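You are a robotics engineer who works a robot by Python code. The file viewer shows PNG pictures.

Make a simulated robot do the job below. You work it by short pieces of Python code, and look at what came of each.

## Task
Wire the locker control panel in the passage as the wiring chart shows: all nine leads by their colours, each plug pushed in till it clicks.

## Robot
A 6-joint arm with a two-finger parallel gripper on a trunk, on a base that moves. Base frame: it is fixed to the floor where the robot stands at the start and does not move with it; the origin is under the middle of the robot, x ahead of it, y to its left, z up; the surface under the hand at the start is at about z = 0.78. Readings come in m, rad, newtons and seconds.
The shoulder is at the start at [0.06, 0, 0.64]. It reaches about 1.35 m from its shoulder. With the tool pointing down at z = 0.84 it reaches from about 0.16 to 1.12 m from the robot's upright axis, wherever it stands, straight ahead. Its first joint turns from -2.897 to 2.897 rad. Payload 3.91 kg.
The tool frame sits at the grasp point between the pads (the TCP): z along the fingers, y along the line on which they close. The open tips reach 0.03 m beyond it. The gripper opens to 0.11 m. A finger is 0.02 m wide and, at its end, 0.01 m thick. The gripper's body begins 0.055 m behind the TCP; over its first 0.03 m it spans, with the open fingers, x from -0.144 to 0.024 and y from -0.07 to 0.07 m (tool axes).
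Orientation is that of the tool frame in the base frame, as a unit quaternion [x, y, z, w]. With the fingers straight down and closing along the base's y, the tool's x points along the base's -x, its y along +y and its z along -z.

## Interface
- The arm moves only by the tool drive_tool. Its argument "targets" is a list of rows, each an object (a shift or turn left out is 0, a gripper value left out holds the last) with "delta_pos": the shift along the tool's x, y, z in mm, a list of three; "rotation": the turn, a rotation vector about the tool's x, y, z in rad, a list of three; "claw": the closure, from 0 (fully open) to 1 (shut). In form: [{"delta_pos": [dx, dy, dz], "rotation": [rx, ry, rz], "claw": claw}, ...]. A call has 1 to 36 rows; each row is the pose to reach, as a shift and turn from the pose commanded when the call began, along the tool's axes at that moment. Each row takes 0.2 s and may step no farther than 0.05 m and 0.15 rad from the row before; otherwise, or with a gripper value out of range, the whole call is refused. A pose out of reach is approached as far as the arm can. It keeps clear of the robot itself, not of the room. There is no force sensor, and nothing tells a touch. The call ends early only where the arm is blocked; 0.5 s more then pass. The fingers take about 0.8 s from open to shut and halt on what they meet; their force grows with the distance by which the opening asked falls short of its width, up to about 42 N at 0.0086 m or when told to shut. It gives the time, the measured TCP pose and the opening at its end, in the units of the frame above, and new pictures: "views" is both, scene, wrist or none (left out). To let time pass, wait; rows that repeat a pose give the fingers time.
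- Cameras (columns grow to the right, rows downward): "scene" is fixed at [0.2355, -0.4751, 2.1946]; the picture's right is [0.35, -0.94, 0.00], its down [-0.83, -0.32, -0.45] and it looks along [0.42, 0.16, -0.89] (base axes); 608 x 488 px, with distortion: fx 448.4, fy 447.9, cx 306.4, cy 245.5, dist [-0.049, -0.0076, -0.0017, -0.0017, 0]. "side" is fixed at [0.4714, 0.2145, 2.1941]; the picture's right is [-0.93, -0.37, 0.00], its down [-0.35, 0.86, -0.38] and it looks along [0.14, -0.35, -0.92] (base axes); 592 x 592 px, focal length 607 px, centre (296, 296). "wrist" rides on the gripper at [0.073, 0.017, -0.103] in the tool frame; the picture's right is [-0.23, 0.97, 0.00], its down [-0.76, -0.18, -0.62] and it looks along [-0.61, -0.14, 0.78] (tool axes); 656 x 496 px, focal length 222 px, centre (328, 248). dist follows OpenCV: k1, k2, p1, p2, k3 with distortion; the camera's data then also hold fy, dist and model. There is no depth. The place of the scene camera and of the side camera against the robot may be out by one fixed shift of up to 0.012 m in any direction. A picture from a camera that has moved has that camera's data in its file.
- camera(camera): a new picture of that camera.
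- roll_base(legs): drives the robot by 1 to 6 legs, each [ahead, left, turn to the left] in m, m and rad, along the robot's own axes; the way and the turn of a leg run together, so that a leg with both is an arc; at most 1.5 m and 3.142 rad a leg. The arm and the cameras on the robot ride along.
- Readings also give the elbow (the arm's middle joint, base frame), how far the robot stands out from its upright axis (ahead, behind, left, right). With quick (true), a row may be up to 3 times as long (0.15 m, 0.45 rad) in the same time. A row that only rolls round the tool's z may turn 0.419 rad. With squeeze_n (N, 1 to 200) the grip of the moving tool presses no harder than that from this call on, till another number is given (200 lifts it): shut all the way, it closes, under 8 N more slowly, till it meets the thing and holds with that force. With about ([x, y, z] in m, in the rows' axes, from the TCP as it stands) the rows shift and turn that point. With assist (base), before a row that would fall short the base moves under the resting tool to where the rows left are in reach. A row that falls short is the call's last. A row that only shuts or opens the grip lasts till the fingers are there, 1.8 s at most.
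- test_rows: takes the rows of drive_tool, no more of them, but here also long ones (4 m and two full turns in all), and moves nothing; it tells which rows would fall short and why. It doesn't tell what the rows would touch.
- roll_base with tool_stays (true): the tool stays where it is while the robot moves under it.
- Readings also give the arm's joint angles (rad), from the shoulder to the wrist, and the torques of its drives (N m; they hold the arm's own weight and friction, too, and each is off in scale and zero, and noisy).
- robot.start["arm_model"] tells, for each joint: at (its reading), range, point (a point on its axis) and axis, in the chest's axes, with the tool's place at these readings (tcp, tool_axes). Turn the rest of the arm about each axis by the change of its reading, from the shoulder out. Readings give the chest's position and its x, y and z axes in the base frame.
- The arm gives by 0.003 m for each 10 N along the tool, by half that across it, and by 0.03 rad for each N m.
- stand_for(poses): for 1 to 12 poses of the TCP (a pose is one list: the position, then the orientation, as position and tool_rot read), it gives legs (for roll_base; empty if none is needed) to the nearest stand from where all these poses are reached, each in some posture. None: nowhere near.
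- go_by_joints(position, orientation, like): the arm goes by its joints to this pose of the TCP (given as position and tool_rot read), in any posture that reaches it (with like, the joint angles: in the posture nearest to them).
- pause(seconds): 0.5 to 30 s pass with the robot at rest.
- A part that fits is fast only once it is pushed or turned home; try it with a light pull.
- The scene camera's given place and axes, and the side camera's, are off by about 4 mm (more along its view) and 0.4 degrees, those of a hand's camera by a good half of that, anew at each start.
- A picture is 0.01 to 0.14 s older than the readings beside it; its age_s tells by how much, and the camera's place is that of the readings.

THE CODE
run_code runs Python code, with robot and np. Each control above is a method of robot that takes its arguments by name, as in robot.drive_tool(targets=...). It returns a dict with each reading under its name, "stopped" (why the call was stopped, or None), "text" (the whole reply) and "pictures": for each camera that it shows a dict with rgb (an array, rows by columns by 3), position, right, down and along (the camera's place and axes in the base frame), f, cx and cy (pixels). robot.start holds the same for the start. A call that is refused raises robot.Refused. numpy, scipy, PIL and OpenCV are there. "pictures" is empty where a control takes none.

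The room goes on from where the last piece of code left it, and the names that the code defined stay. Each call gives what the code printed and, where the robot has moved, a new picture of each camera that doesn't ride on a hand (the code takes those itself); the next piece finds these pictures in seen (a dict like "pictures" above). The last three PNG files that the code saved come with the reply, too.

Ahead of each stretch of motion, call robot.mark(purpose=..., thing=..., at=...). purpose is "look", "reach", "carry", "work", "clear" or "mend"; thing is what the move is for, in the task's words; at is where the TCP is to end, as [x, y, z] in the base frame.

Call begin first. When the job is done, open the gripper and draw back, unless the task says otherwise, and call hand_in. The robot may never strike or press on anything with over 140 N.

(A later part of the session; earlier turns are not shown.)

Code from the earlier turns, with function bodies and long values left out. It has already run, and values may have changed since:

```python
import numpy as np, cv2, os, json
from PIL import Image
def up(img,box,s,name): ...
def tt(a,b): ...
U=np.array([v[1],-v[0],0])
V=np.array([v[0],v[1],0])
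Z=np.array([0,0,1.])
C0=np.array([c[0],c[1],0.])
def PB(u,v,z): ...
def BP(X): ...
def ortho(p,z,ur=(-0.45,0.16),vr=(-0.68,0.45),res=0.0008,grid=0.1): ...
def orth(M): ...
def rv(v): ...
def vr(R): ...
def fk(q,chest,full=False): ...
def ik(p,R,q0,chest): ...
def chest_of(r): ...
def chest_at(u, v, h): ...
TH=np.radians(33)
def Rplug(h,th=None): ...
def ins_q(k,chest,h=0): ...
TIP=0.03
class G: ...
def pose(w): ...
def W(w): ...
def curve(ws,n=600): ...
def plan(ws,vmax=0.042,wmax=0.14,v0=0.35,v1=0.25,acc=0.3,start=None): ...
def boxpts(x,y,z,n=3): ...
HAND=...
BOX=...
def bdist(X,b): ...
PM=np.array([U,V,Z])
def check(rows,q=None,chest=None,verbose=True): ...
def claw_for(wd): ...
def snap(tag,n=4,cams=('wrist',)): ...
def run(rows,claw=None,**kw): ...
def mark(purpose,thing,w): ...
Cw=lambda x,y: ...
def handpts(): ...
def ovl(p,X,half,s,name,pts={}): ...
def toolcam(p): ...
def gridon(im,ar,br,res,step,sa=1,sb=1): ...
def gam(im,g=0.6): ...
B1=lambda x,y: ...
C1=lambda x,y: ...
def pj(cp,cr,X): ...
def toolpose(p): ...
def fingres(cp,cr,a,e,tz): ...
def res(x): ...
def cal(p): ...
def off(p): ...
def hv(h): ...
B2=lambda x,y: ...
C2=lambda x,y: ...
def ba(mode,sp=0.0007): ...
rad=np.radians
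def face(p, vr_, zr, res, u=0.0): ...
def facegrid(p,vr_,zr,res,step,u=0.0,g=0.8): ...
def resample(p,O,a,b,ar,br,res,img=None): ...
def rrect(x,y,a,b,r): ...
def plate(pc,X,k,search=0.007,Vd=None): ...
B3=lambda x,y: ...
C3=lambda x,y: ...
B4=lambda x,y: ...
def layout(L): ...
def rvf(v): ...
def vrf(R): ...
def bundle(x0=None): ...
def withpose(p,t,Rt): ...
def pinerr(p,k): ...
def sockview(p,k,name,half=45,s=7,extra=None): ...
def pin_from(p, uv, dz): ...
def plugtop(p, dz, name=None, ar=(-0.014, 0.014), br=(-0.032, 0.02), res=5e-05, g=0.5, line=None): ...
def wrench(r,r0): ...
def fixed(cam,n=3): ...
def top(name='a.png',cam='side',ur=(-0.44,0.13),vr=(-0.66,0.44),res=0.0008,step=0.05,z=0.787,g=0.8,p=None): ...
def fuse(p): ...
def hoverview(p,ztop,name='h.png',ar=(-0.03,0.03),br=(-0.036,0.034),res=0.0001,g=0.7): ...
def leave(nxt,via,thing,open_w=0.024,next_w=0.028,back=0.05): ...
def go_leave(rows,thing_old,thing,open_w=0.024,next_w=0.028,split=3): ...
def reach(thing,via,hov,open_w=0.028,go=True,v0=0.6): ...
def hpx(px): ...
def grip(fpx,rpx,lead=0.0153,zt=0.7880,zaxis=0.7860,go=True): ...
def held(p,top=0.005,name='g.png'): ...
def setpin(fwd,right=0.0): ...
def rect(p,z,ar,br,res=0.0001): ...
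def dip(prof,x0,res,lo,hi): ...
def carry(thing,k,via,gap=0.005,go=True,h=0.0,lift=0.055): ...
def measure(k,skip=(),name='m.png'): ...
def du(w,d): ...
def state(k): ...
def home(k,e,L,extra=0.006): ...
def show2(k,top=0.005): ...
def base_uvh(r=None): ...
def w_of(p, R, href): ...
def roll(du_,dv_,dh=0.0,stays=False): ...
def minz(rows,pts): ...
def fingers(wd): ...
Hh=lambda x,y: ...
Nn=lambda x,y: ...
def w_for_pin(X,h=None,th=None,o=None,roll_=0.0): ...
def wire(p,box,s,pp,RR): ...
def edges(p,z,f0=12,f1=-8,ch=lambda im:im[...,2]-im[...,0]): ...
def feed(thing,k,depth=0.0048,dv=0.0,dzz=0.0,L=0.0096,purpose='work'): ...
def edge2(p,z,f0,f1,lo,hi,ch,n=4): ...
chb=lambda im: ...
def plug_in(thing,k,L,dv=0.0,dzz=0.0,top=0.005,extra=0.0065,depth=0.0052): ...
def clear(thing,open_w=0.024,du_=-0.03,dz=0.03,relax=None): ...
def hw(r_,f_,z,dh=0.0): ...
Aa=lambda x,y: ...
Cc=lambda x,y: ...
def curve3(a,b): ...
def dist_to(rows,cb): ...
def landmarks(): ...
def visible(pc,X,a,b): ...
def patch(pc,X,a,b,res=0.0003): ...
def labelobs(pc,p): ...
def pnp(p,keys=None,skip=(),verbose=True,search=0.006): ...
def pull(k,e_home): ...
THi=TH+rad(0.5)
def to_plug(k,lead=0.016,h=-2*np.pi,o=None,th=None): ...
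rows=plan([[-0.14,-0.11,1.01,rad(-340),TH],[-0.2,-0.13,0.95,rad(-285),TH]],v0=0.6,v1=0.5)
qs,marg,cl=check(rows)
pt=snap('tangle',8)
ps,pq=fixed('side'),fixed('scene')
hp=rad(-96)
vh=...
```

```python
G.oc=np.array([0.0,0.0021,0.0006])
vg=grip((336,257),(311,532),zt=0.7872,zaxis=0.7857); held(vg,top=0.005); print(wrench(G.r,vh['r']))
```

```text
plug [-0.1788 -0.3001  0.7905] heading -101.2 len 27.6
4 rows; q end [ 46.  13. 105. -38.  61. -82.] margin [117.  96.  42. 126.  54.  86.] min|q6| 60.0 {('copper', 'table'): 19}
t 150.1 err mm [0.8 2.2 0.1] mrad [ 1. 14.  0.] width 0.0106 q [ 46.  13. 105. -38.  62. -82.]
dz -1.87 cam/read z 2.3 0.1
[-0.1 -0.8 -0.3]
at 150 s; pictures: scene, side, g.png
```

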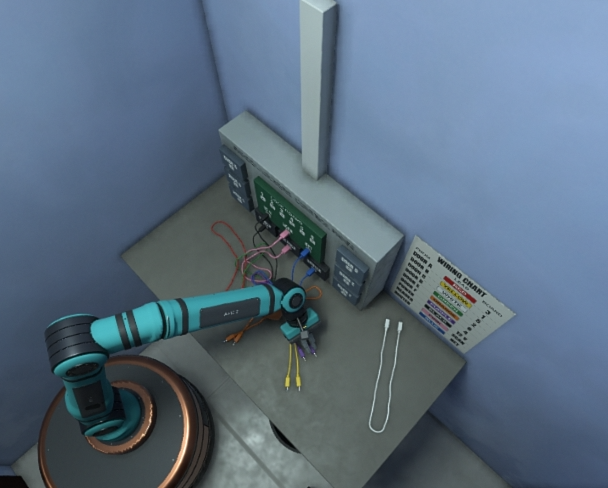

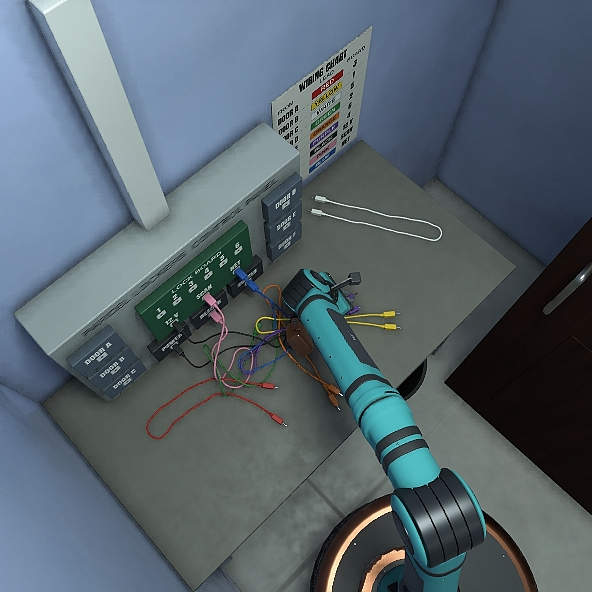

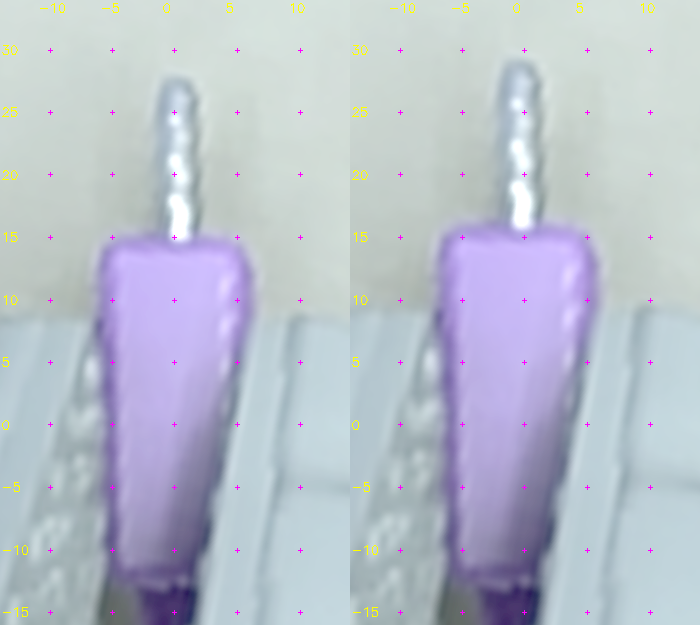

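```python
import inspect
names=[k for k,v in globals().items() if inspect.isfunction(v)]
print(names)
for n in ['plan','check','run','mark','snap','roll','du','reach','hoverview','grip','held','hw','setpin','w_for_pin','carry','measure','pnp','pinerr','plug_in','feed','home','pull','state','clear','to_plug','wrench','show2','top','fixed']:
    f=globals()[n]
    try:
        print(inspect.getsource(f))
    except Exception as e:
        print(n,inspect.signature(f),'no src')
print({k:(v if np.size(v)<10 else '...') for k,v in vars(G).items() if not isinstance(v,(dict,list))})
```

```text
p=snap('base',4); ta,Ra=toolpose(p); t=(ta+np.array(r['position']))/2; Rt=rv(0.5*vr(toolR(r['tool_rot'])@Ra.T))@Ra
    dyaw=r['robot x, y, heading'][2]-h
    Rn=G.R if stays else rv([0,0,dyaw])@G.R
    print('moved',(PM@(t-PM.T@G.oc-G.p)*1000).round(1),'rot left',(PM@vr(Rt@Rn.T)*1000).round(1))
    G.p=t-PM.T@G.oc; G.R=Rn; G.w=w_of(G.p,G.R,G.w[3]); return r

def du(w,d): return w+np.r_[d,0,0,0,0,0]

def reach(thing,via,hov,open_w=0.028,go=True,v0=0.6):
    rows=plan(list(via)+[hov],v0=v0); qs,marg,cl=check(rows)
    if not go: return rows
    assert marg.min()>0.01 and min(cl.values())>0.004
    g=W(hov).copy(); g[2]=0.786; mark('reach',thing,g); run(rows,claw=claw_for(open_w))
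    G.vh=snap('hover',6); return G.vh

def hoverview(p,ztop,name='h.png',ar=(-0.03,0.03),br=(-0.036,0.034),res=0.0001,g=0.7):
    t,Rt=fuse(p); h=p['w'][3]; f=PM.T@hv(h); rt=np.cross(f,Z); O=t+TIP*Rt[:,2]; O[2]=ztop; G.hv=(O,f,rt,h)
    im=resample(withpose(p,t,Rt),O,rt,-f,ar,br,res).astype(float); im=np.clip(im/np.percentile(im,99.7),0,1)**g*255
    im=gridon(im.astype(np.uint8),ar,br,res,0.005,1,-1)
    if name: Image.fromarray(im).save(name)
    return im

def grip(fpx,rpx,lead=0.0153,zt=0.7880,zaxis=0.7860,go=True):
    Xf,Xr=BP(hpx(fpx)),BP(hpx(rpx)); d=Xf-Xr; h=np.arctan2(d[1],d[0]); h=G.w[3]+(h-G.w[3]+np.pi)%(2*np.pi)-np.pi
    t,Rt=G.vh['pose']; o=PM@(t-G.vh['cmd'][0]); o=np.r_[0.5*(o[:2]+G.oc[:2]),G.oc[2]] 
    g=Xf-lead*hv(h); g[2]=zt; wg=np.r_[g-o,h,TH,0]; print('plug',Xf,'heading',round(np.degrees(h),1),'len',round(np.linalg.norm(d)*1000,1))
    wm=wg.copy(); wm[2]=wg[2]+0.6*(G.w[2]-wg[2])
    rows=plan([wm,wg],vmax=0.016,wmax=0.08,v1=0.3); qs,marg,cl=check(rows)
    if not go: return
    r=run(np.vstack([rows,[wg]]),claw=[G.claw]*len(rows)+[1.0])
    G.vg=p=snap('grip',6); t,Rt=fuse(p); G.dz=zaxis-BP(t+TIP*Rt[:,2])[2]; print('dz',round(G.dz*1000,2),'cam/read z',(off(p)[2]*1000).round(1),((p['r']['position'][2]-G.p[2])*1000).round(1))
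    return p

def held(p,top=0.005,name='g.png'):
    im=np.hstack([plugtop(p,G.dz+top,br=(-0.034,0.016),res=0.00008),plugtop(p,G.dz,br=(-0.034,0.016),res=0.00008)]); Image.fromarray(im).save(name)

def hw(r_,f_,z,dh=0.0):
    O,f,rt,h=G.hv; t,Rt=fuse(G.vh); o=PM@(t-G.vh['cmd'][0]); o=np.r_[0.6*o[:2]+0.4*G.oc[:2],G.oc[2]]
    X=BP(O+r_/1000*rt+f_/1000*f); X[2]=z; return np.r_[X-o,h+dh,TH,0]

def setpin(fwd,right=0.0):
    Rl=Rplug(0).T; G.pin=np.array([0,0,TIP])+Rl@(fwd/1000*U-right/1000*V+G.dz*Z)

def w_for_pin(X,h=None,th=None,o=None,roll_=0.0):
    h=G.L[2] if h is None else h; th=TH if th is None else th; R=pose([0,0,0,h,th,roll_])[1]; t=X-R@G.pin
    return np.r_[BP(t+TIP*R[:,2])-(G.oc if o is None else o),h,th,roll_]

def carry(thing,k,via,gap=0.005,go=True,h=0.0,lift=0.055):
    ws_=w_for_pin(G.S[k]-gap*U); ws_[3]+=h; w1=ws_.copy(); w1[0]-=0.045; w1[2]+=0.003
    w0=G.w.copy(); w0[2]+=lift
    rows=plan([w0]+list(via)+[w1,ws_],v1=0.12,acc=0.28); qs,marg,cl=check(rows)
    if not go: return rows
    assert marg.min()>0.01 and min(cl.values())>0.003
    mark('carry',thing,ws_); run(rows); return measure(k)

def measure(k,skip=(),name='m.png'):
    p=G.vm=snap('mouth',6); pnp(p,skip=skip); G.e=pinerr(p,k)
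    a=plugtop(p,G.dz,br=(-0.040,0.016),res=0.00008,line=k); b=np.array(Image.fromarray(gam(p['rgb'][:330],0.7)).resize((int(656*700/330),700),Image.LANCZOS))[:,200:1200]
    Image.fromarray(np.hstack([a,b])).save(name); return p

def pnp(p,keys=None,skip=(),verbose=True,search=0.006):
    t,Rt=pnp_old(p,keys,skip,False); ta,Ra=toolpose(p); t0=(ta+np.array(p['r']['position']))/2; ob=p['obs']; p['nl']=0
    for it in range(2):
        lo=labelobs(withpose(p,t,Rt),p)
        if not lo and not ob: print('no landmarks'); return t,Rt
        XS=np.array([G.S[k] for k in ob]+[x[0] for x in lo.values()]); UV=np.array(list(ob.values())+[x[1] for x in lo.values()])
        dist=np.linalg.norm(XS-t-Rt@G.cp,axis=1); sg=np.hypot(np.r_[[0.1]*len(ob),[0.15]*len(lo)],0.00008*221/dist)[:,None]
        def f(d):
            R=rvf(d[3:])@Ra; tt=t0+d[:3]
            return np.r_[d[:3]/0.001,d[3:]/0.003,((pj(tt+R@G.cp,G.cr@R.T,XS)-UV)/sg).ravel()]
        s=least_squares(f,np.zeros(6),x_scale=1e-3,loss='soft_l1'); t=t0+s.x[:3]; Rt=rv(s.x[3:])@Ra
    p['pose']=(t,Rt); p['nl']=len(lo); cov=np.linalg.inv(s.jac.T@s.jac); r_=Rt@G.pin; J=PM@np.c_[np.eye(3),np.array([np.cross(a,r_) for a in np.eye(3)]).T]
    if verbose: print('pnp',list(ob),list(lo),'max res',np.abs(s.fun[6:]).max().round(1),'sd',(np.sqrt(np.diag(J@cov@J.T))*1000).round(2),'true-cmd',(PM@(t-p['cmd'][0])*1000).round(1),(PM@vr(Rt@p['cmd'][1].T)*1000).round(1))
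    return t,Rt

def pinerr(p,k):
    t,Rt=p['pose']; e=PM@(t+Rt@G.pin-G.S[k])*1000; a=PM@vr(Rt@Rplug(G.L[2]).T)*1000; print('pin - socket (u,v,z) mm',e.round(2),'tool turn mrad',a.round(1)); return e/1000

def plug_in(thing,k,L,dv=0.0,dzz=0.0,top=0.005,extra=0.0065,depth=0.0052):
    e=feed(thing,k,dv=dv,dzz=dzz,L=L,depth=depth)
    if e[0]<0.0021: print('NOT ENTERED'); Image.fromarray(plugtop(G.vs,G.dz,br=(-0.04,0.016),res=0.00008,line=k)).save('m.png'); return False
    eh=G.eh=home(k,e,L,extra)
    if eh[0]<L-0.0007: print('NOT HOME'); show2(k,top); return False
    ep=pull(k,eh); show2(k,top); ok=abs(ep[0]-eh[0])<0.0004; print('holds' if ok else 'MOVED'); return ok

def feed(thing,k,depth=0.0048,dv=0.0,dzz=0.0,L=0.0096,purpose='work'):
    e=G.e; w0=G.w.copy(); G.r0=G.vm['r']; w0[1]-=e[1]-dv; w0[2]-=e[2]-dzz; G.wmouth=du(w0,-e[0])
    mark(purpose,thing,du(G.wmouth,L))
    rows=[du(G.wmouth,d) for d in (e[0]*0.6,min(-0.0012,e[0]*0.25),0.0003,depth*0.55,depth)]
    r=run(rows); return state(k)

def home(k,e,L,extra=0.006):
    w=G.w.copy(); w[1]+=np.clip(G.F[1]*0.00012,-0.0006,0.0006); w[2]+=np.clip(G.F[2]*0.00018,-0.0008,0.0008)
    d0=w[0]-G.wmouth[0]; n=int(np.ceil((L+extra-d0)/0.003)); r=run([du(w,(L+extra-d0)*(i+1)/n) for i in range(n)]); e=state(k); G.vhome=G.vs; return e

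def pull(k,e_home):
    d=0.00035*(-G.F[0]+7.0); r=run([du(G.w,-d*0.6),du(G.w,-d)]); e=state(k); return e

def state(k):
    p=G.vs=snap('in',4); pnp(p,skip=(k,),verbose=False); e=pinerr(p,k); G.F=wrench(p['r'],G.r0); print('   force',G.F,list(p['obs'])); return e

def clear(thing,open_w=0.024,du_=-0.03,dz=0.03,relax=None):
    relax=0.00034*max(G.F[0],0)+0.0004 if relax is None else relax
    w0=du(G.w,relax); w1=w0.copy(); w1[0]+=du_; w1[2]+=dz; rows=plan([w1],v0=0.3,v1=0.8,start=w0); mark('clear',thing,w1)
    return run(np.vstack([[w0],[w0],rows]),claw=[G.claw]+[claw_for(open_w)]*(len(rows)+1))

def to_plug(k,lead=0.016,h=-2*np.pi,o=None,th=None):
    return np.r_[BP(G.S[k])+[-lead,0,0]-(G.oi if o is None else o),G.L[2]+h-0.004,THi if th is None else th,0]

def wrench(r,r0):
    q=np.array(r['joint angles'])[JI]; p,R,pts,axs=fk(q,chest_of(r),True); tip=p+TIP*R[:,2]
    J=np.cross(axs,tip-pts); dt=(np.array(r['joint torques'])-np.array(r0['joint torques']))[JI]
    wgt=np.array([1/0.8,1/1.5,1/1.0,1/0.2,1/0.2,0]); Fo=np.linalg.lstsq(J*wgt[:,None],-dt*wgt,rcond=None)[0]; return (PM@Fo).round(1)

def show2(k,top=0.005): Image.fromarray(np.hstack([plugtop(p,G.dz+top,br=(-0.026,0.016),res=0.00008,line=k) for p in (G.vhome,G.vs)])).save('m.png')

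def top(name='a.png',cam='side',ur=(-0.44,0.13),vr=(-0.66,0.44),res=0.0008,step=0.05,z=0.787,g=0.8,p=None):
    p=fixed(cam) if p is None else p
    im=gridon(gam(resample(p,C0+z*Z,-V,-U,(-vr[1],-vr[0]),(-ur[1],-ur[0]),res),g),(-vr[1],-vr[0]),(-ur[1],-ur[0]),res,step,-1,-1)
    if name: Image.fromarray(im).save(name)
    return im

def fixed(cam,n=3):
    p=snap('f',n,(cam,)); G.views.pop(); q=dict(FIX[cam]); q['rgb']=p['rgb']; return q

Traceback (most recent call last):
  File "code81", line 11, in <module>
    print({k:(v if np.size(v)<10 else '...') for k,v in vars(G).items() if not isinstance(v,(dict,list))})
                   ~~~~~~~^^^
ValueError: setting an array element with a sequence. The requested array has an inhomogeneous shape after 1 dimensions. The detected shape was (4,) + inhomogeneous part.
at 150 s; pictures: none, as the robot has not moved
```

```python
print(G.w, np.degrees(G.w[3:]), G.dz, G.oc, G.oi, G.L, TH, THi)
```

```text
[-0.1758 -0.287   0.7866 -1.7662  0.576   0.    ] [-101.1944   33.        0.    ] -0.0018719384129302075 [0.     0.0021 0.0006] [ 0.001   0.0027 -0.0005] [ 0.0078 -0.0028  0.0005  0.2457  1.0626  0.9673  0.8721  0.0422  1.0367  0.0903  0.9593  0.1153  0.8549] 0.5759586531581288 0.5846852994181004
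at 150 s; pictures: none, as the robot has not moved
```

```python
top('a.png','side'); top('b.png','scene')
p=fixed('scene'); Image.fromarray(gam(p['rgb'],0.8)).resize((1216,976),Image.LANCZOS).save('c.png')
```

```text
at 150 s; pictures: a.png, b.png, c.png
```

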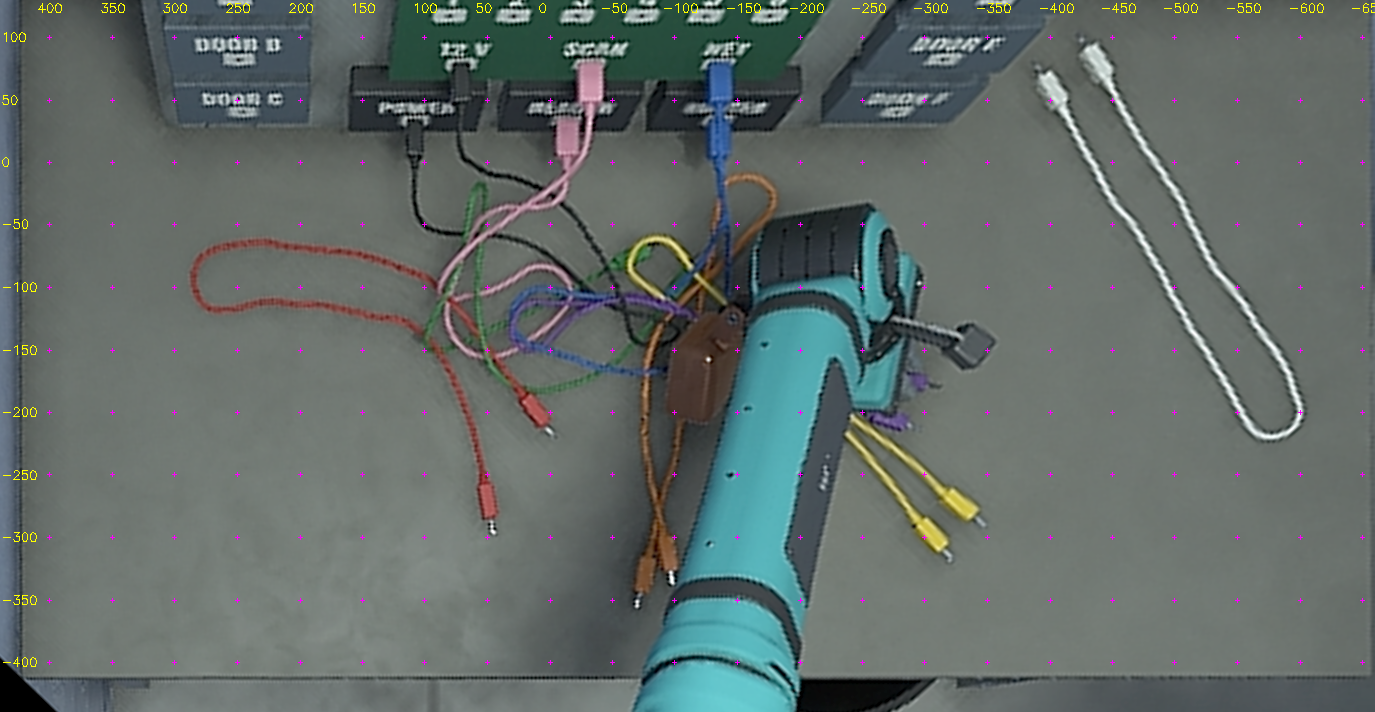

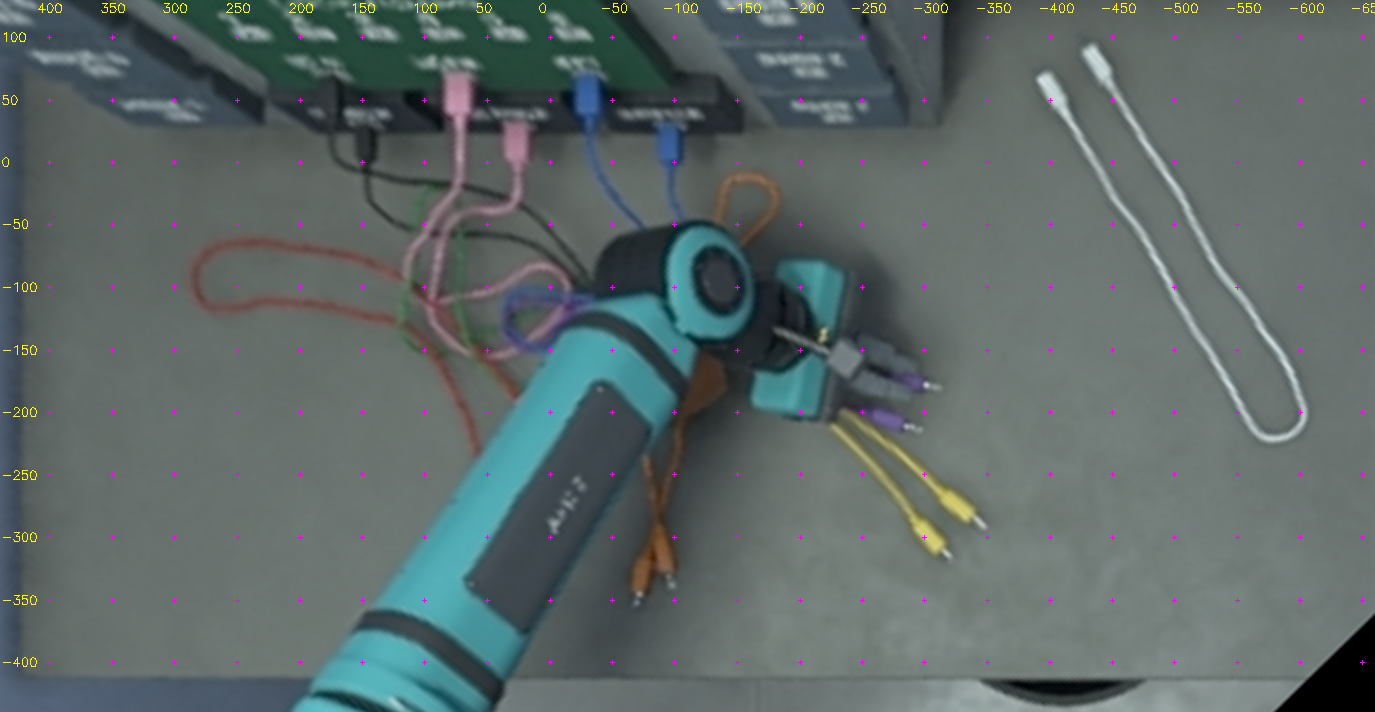

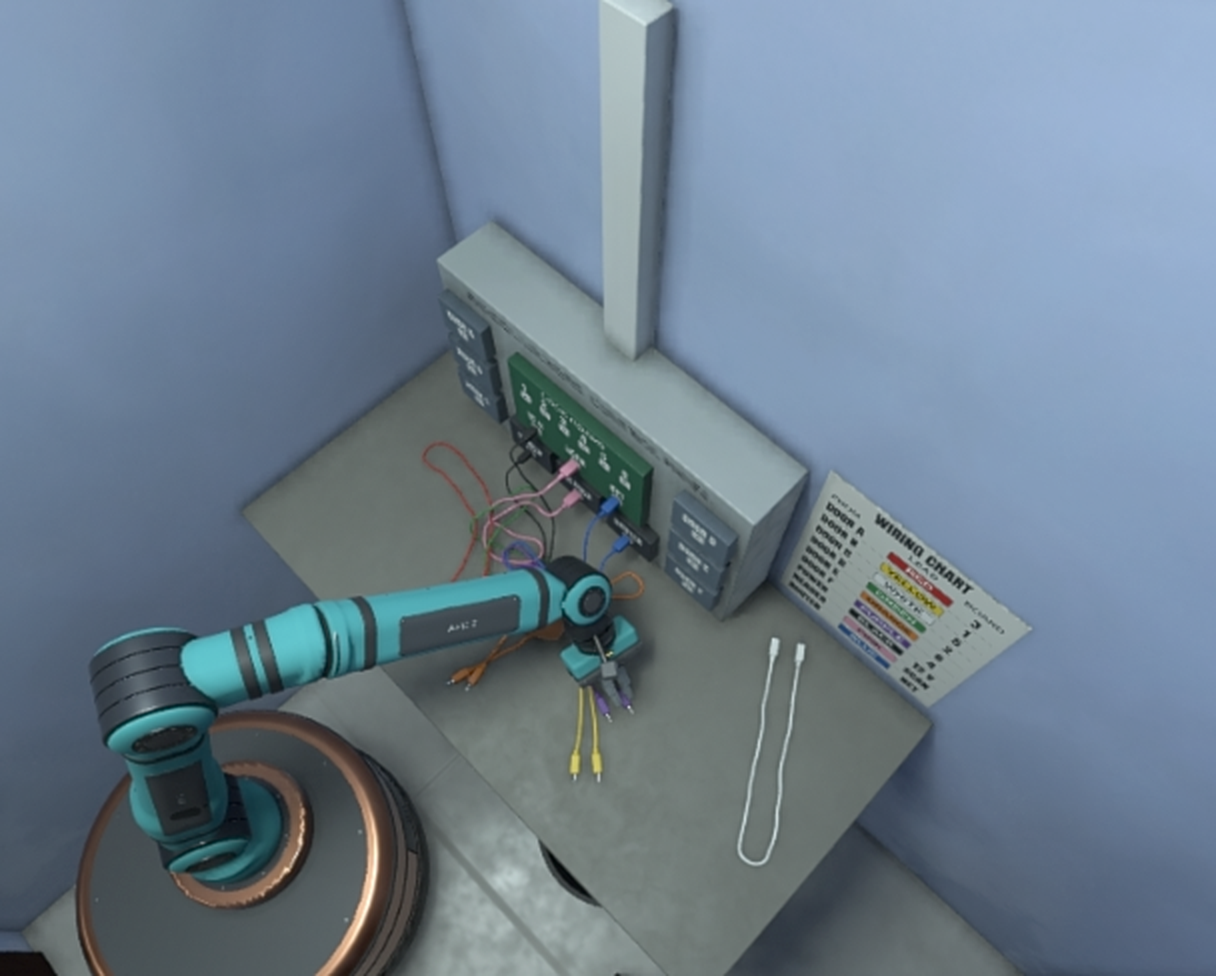

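```python
G.dz=-0.0020; setpin(29.2,-0.3)
print(BOX); print({k:v.shape for k,v in HAND.items()})
via=[[-0.205,-0.295,0.875,rad(-125),rad(22),0],[-0.235,-0.305,0.895,rad(-180),rad(14),0],[-0.21,-0.29,0.895,rad(-250),rad(18),0],[-0.13,-0.262,0.885,rad(-320),rad(29),0]]
rows=carry('purple plug','F',via,gap=0.007,go=False,h=-2*np.pi)
held(G.vg,0.0055)
```

```text
{'panel': ((0.008, 0.15), (-0.313, 0.31), (0.78, 1.172)), 'table': ((-0.42, 0.15), (-0.66, 0.43), (0.7, 0.78)), 'wall': ((0.14, 1), (-2, 2), (0, 3)), 'left': ((-3, 1), (0.43, 1), (0, 3)), 'cab': ((-2, -0.47), (-2, -0.53), (0, 2.2)), 'duct': ((0.07, 0.15), (-0.04, 0.04), (1.1, 2.2))}
{'copper': (27, 3), 'body': (54, 3), 'cam': (27, 3), 'wrist': (27, 3)}
37 rows; q end [ 53.  14.  95.  22.  44. 139.] margin [102.  95.  43. 127.  21.  33.] min|q6| 44.0 {('copper', 'panel'): 31, ('copper', 'table'): 34, ('cam', 'panel'): 30}
at 150 s; pictures: g.png
```

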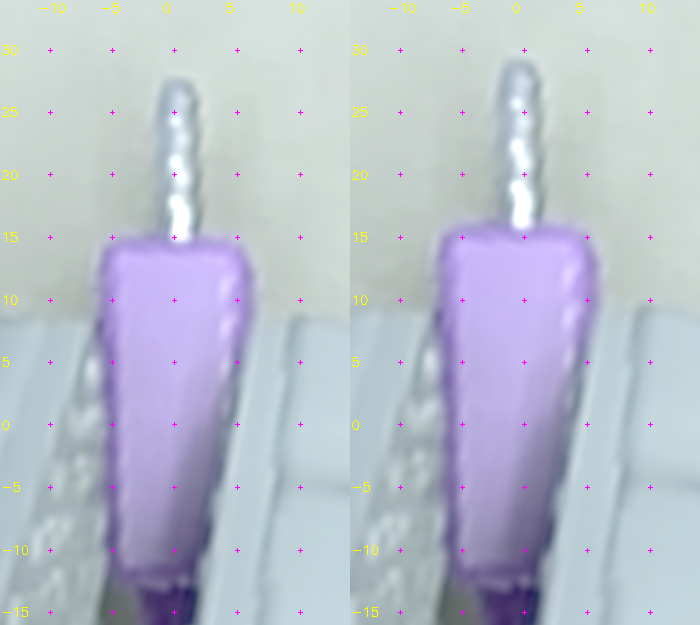

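```python
HB={k:(v.min(0),v.max(0)) for k,v in HAND.items()}; print({k:(a.round(3),b.round(3)) for k,(a,b) in HB.items()})
def poly(P,step=0.005):
    P=np.array(P,float); out=[]
    for a,b in zip(P[:-1],P[1:]): out+=list(np.linspace(a,b,int(np.linalg.norm(b-a)/step)+2)[:-1])
    return np.array(out+[P[-1]])
def seated(k):
    s=BP(G.S[k]); return poly([s,s+[-0.04,0,0],s+[-0.07,0,-0.015],s+[-0.10,0,-0.05]])
def cordcheck(rows,sets,lim=0.04):
    out={}
    rows=np.array(rows); rr=np.vstack([np.linspace(a,b,3)[:-1] for a,b in zip(rows[:-1],rows[1:])]+[rows[-1:]])
    for n,X in sets.items():
        XB=C0+np.asarray(X)@PM
        for i,w in enumerate(rr):
            p,R=pose(w); Y=(XB-p)@R
            for k,(a,b) in HB.items():
                d=np.linalg.norm(np.maximum(0,np.maximum(a-Y,Y-b)),axis=1).min()
                if d<out.get((n,k),(9,))[0]: out[n,k]=(d,i/2)
    print({k:(round(v[0]*1000),v[1]) for k,v in out.items() if v[0]<lim}); return out
def seatedall(): return {k:seated(k) for k in G.done}
o=cordcheck(rows,seatedall())
via=[[-0.205,-0.305,0.88,rad(-115),rad(18),0],[-0.25,-0.315,0.905,rad(-175),rad(10),0],[-0.215,-0.29,0.90,rad(-250),rad(16),0],[-0.13,-0.262,0.885,rad(-320),rad(29),0]]
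rows=carry('purple plug','F',via,gap=0.007,go=False,h=-2*np.pi); o=cordcheck(rows,seatedall())
```

```text
{'copper': (array([-0.144, -0.005, -0.14 ]), array([-0.095,  0.085, -0.078])), 'body': (array([-0.026, -0.06 , -0.12 ]), array([ 0.024,  0.06 , -0.055])), 'cam': (array([ 0.06 ,  0.   , -0.132]), array([ 0.103,  0.038, -0.095])), 'wrist': (array([-0.045, -0.045, -0.25 ]), array([ 0.045,  0.045, -0.13 ]))}
{('NET', 'copper'): (25, 2.0)}
38 rows; q end [ 53.  14.  95.  22.  44. 139.] margin [102.  95.  43. 127.  23.  33.] min|q6| 44.0 {('copper', 'table'): 34, ('cam', 'panel'): 30}
{('NET', 'copper'): (34, 1.5)}
at 150 s; pictures: none, as the robot has not moved
```

```python
p=carry('purple plug','F',via,gap=0.007,go=True,h=-2*np.pi)
top('a.png','side')
```

```text
38 rows; q end [ 53.  14.  95.  22.  44. 139.] margin [102.  95.  43. 127.  23.  33.] min|q6| 44.0 {('copper', 'table'): 34, ('cam', 'panel'): 30}
t 158.6 err mm [ 1.1  1.  -1.2] mrad [2. 7. 6.] width 0.0109 q [ 53.  14.  95.  22.  44. 139.]
pnp ['F'] ['Fl', 'Fr', 'ROUTERl', 'ROUTERr'] max res 0.9 sd [0.15 0.13 0.39] true-cmd [ 1.3 -0.2 -0. ] [2.  7.2 5.6]
pin - socket (u,v,z) mm [-5.86 -1.98 -0.96] tool turn mrad [2.  7.2 5.6]
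face at 35.06
at 159 s; pictures: scene, side, m.png, a.png
```

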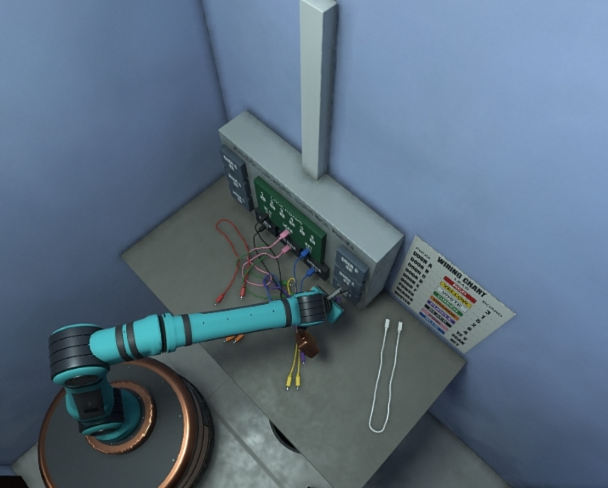

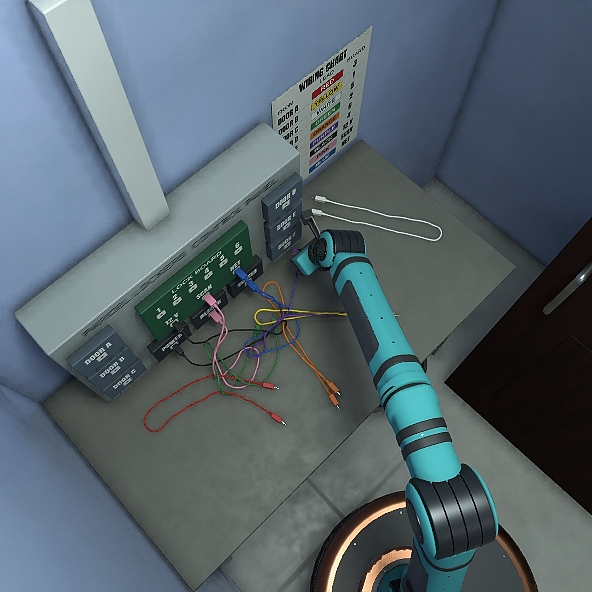

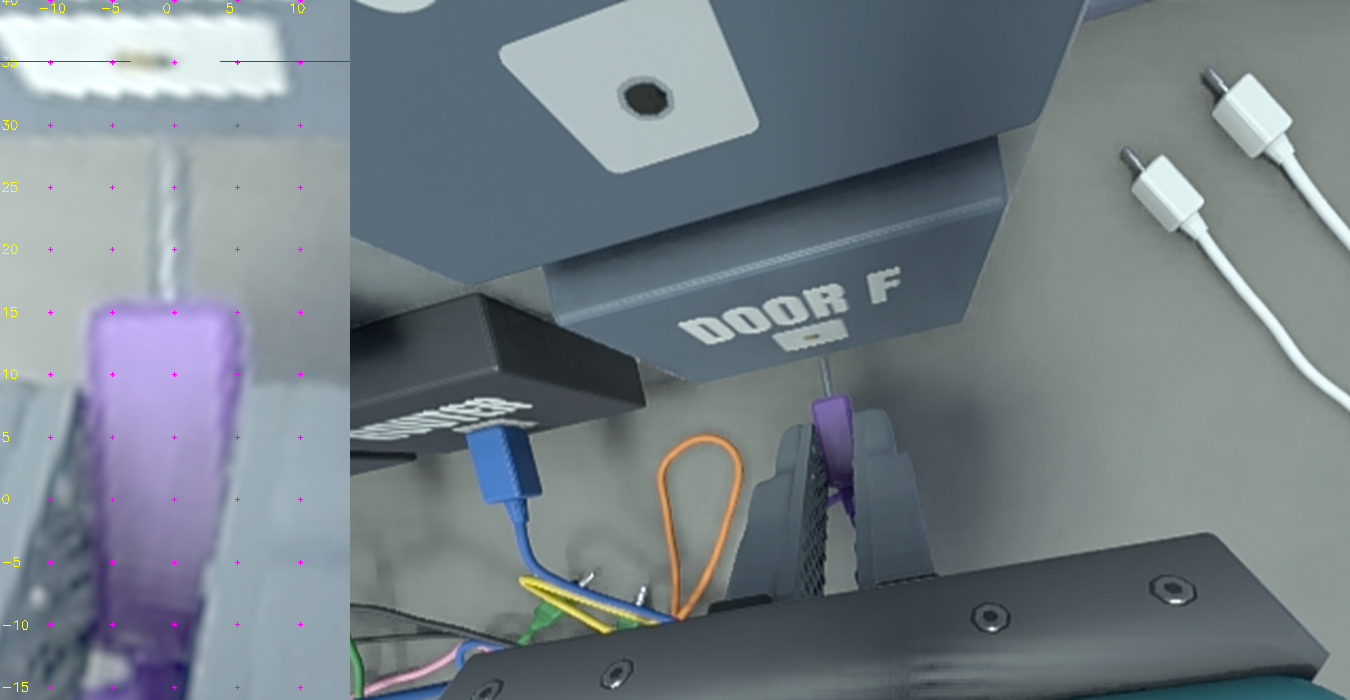

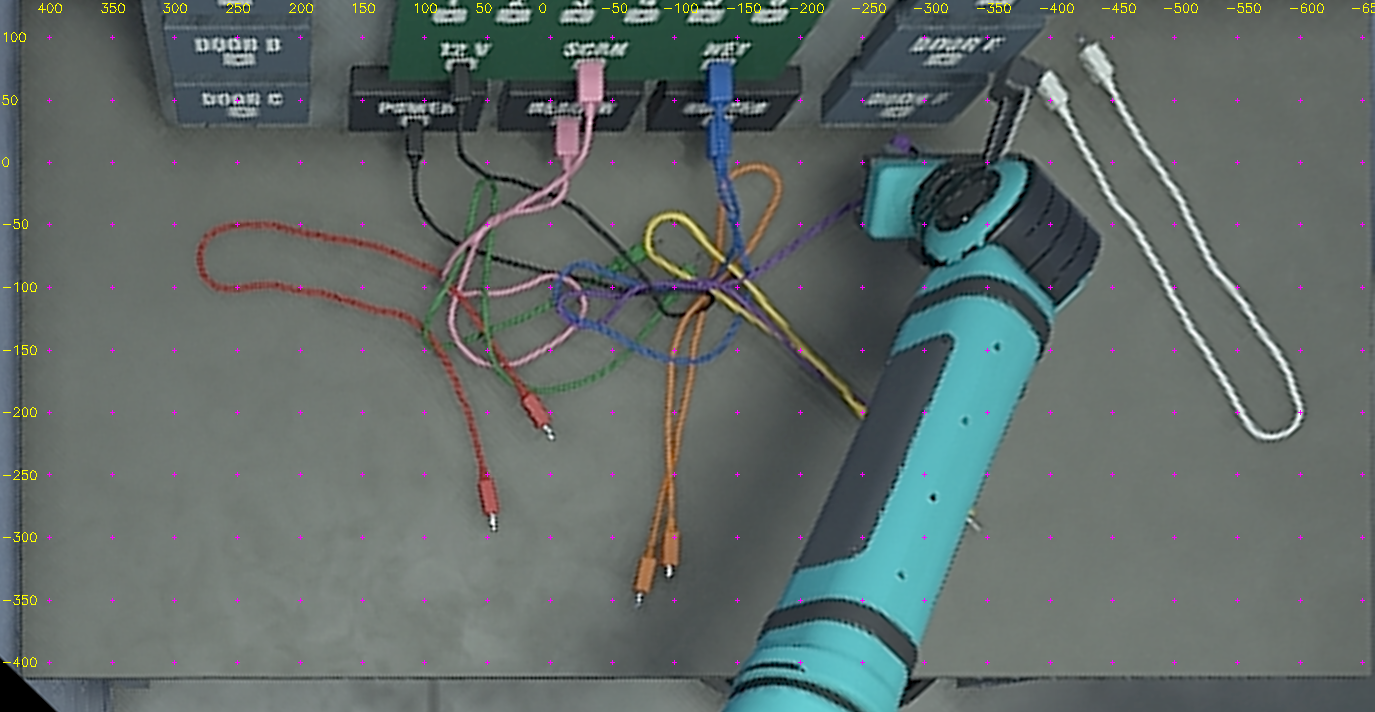

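```python
e=feed('purple plug into DOOR F','F',depth=0.0052,L=0.0138)
Image.fromarray(plugtop(G.vs,G.dz,br=(-0.04,0.016),res=0.00008,line='F')).save('m.png')
```

```text
t 159.9 err mm [0.1 1.4 1.7] mrad [-3. 11. -4.] width 0.0108 q [ 52.  14.  94.  21.  44. 141.]
pin - socket (u,v,z) mm [4.51 0.14 0.18] tool turn mrad [-1.2 12.7 -2. ]
   force [-3.7 -4.  -0.6] ['E']
face at 24.69
at 160 s; pictures: scene, side, m.png
```

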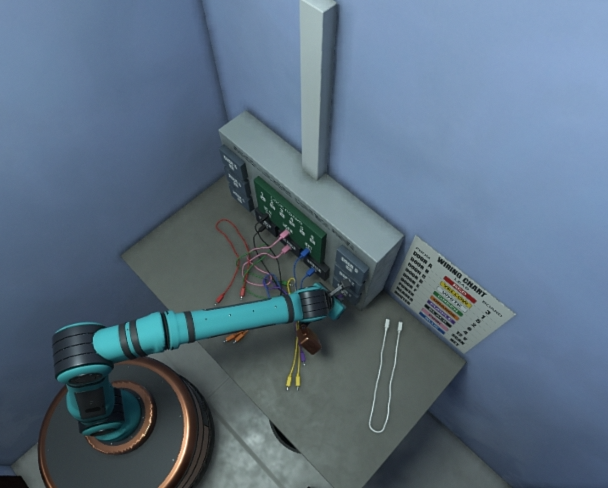

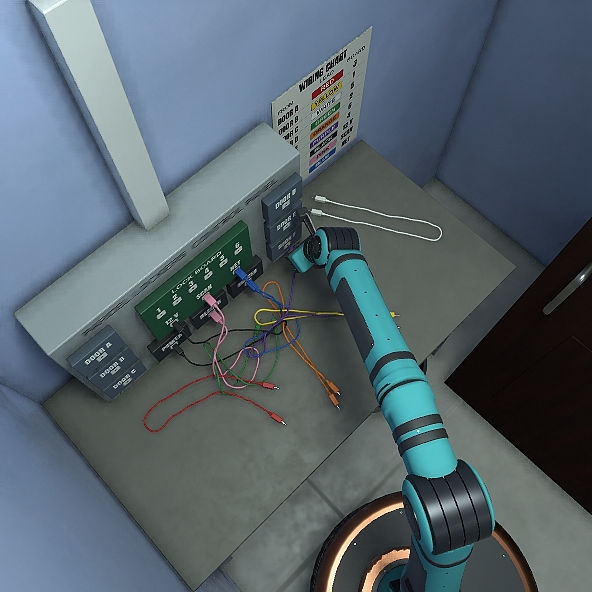

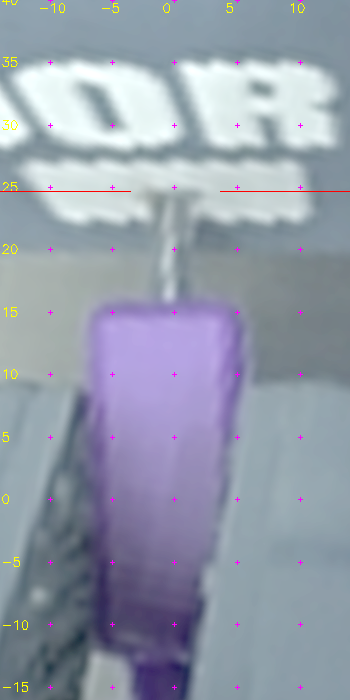

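```python
w=G.w.copy(); w[1]+=-0.0004; d0=w[0]-G.wmouth[0]
r=run([du(w,0.003),du(w,0.0068)]); e1=state('F'); v1=G.vs
r=run([du(w,0.0100),du(w,0.0138+0.0045-d0)]); e2=state('F'); G.vhome=G.vs
Image.fromarray(np.hstack([plugtop(p,G.dz+0.0055,br=(-0.026,0.016),res=0.00008,line='F') for p in (v1,G.vs)])).save('m.png')
```

```text
t 160.7 err mm [-2.3  1.6  0.7] mrad [-1. 16.  1.] width 0.0108 q [ 52.  15.  93.  20.  45. 142.]
pin - socket (u,v,z) mm [ 9.12 -0.27  1.24] tool turn mrad [-1.7 18.   2.2]
   force [-10.2  -3.   -0.2] ['E']
t 161.3 err mm [-3.4  1.8 -0.1] mrad [-2. 16. -1.] width 0.0108 q [ 52.  15.  92.  20.  45. 142.]
pin - socket (u,v,z) mm [13.67  0.22 -0.11] tool turn mrad [-1.4 20.6 -1.9]
   force [-17.4  -2.4   0.4] ['E']
face at 19.98
face at 15.41
at 161 s; pictures: scene, side, m.png
```

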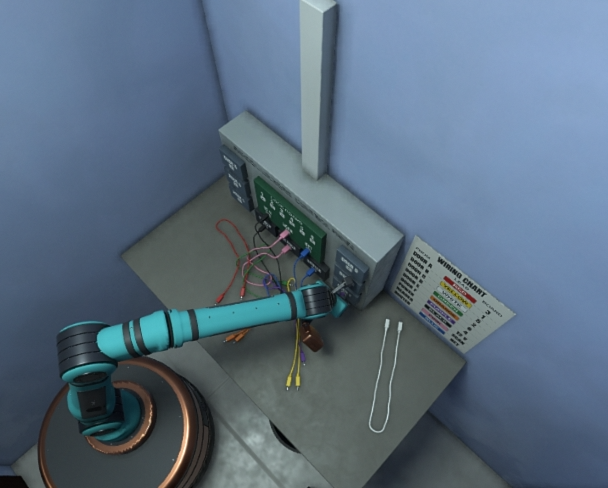

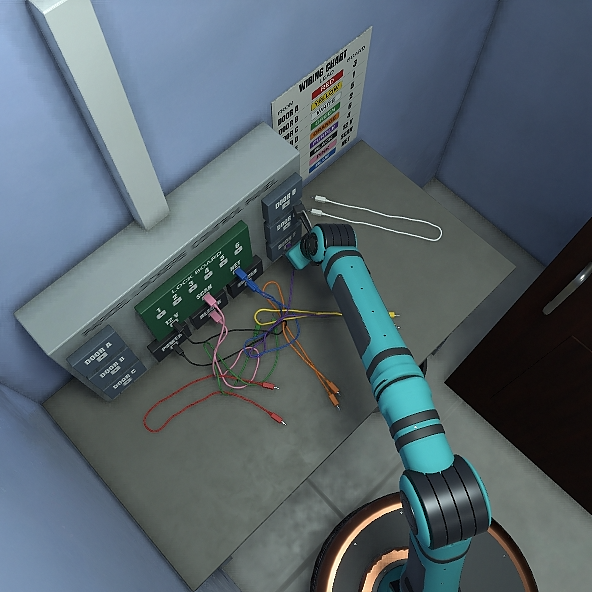

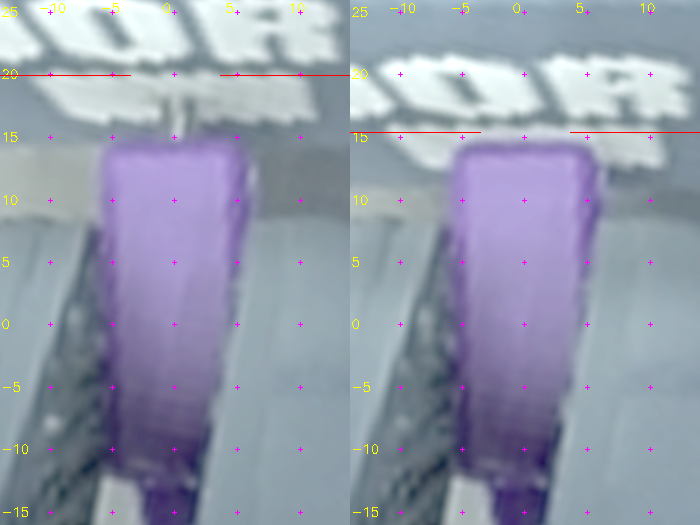

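```python
r=run([du(G.w,0.0022)]); e3=state('F'); v3=G.vs
r=run([du(G.w,0.002),du(G.w,0.0036)]); e4=state('F'); G.vhome=G.vs
Image.fromarray(np.hstack([plugtop(p,G.dz+0.0055,br=(-0.026,0.016),res=0.00008,line='F') for p in (v3,G.vs)])).save('m.png')
```

```text
t 161.8 err mm [-5.3  1.7  0.2] mrad [-3. 26. -1.] width 0.0108 q [ 52.  16.  92.  20.  45. 142.]
pin - socket (u,v,z) mm [13.25  0.03  0.54] tool turn mrad [ 0.7 29.4  0.2]
   force [-26.9  -0.4  -2.4] ['E']
t 162.4 err mm [-10.2   1.6   1.7] mrad [ 0. 31.  1.] width 0.0108 q [ 52.  16.  92.  19.  46. 143.]
pin - socket (u,v,z) mm [13.24  0.09  0.77] tool turn mrad [ 4.  37.8  2.4]
   force [-36.8  -0.4  -1.2] ['E']
face at 15.78
face at 15.74
at 162 s; pictures: scene, side, m.png
```

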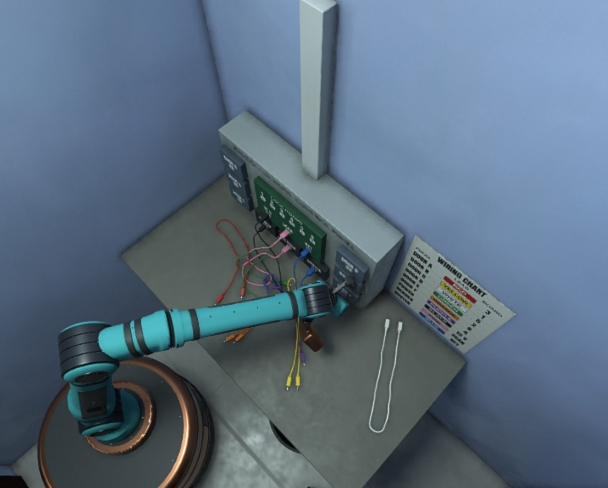

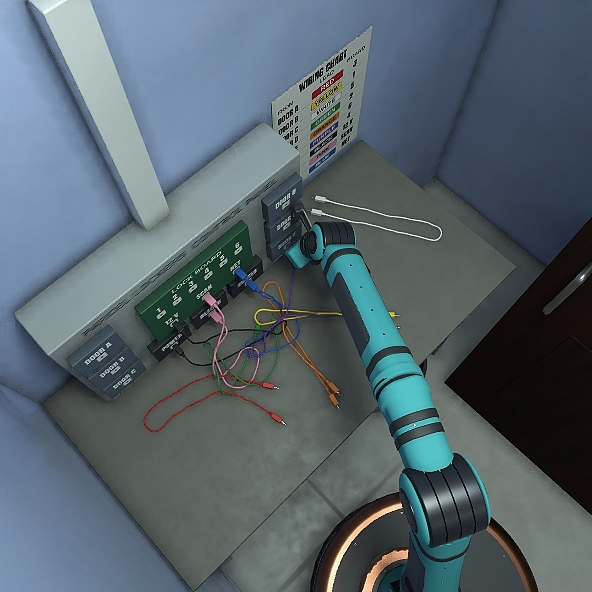

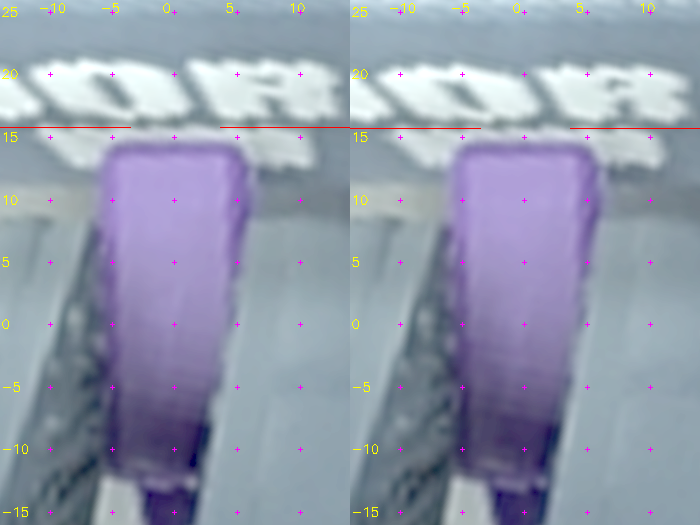

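```python
ins=[p for p in G.views if p['tag']=='in'][-5:]
Image.fromarray(np.hstack([plugtop(p,G.dz+0.0055,ar=(-0.013,0.013),br=(-0.023,-0.008),res=0.00005,g=1.0,line='F') for p in ins[-3:]])).save('m.png')
def prof(p,a0,a1,dz,br=(-0.026,-0.008),res=0.00005):
    pc=dict(p); pc['position']=G.cp; pc['right'],pc['down'],pc['along']=G.cr; Rl=Rplug(0).T; O=np.array([0,0,TIP])+dz*(Rl@Z)
    im=resample(pc,O,-Rl@V,-Rl@U,(a0,a1),br,res).astype(float); return -(br[0]+(np.arange(im.shape[0])+.5)*res)*1000,im.mean(1)
for p in ins[-4:]:
    x,c=prof(p,-0.003,0.003,G.dz+0.0055); x2,c2=prof(p,0.0075,0.0095,G.dz+0.0055)
    print('centre G',[int(np.interp(-f,-x,c[:,1])) for f in np.arange(13,18.1,0.25)])
    print('side   G',[int(np.interp(-f,-x2,c2[:,1])) for f in np.arange(11,18.1,0.25)])
print(np.arange(13,18.1,0.25))
```

```text
face at 15.41
face at 15.78
face at 15.74
centre G [64, 62, 56, 49, 44, 42, 42, 45, 48, 52, 53, 54, 58, 65, 74, 82, 84, 81, 78, 76, 79]
side   G [40, 40, 41, 41, 41, 41, 40, 40, 41, 41, 41, 41, 42, 43, 43, 43, 42, 42, 42, 43, 51, 67, 85, 98, 101, 100, 98, 97, 97]
centre G [60, 56, 49, 41, 36, 38, 48, 65, 83, 96, 95, 81, 62, 50, 51, 63, 80, 96, 104, 106, 106]
side   G [39, 36, 34, 32, 32, 36, 43, 57, 74, 88, 96, 96, 95, 95, 97, 98, 99, 98, 89, 73, 56, 45, 46, 54, 62, 68, 70, 70, 76]
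centre G [56, 52, 45, 38, 34, 37, 47, 64, 82, 92, 87, 71, 54, 47, 53, 68, 85, 97, 102, 102, 102]
side   G [39, 36, 33, 31, 31, 35, 43, 57, 73, 85, 91, 91, 89, 89, 91, 92, 95, 94, 82, 65, 49, 42, 47, 56, 63, 67, 68, 70, 80]
centre G [56, 53, 46, 38, 34, 38, 50, 68, 85, 92, 84, 66, 52, 52, 63, 79, 92, 99, 103, 104, 105]
side   G [43, 39, 34, 32, 31, 32, 36, 46, 64, 80, 91, 93, 92, 92, 93, 95, 98, 96, 84, 66, 52, 48, 55, 63, 67, 70, 72, 78, 89]
[13.   13.25 13.5  13.75 14.   14.25 14.5  14.75 15.   15.25 15.5  15.75 16.   16.25 16.5  16.75 17.   17.25 17.5  17.75 18.  ]
at 162 s; pictures: m.png
```

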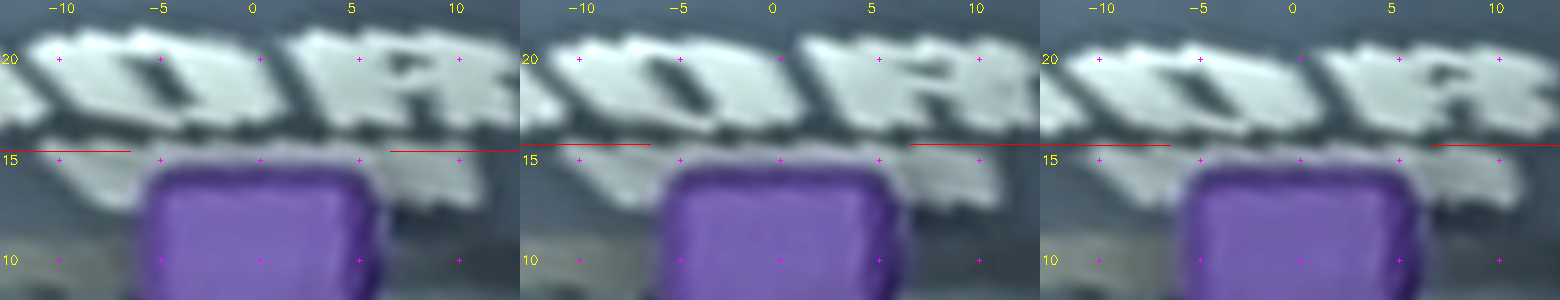

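```python
r=run([du(G.w,-0.008),du(G.w,-0.0138)]); e5=state('F')
Image.fromarray(np.hstack([plugtop(p,G.dz+0.0055,ar=(-0.013,0.013),br=(-0.023,-0.008),res=0.00005,g=1.0,line='F') for p in (G.vhome,G.vs)])).save('m.png')
p=G.vs
x,c=prof(p,-0.003,0.003,G.dz+0.0055); x2,c2=prof(p,0.0075,0.0095,G.dz+0.0055)
print('centre G',[int(np.interp(-f,-x,c[:,1])) for f in np.arange(13,18.1,0.25)])
print('side   G',[int(np.interp(-f,-x2,c2[:,1])) for f in np.arange(11,18.1,0.25)])
```

```text
t 163.3 err mm [ 3.6  4.  -0.2] mrad [-3.  1. -2.] width 0.0108 q [ 52.  15.  93.  21.  43. 141.]
pin - socket (u,v,z) mm [13.58  0.26  0.25] tool turn mrad [-3.1  4.9 -3.6]
   force [ 7.8 -5.7  1.6] ['E']
face at 15.74
face at 15.6
centre G [62, 58, 50, 41, 36, 38, 49, 66, 85, 100, 105, 97, 80, 61, 50, 52, 65, 83, 97, 105, 109]
side   G [37, 36, 36, 35, 35, 42, 53, 68, 84, 94, 99, 99, 97, 97, 97, 98, 98, 99, 101, 98, 85, 66, 51, 47, 53, 62, 67, 67, 67]
at 163 s; pictures: scene, side, m.png
```

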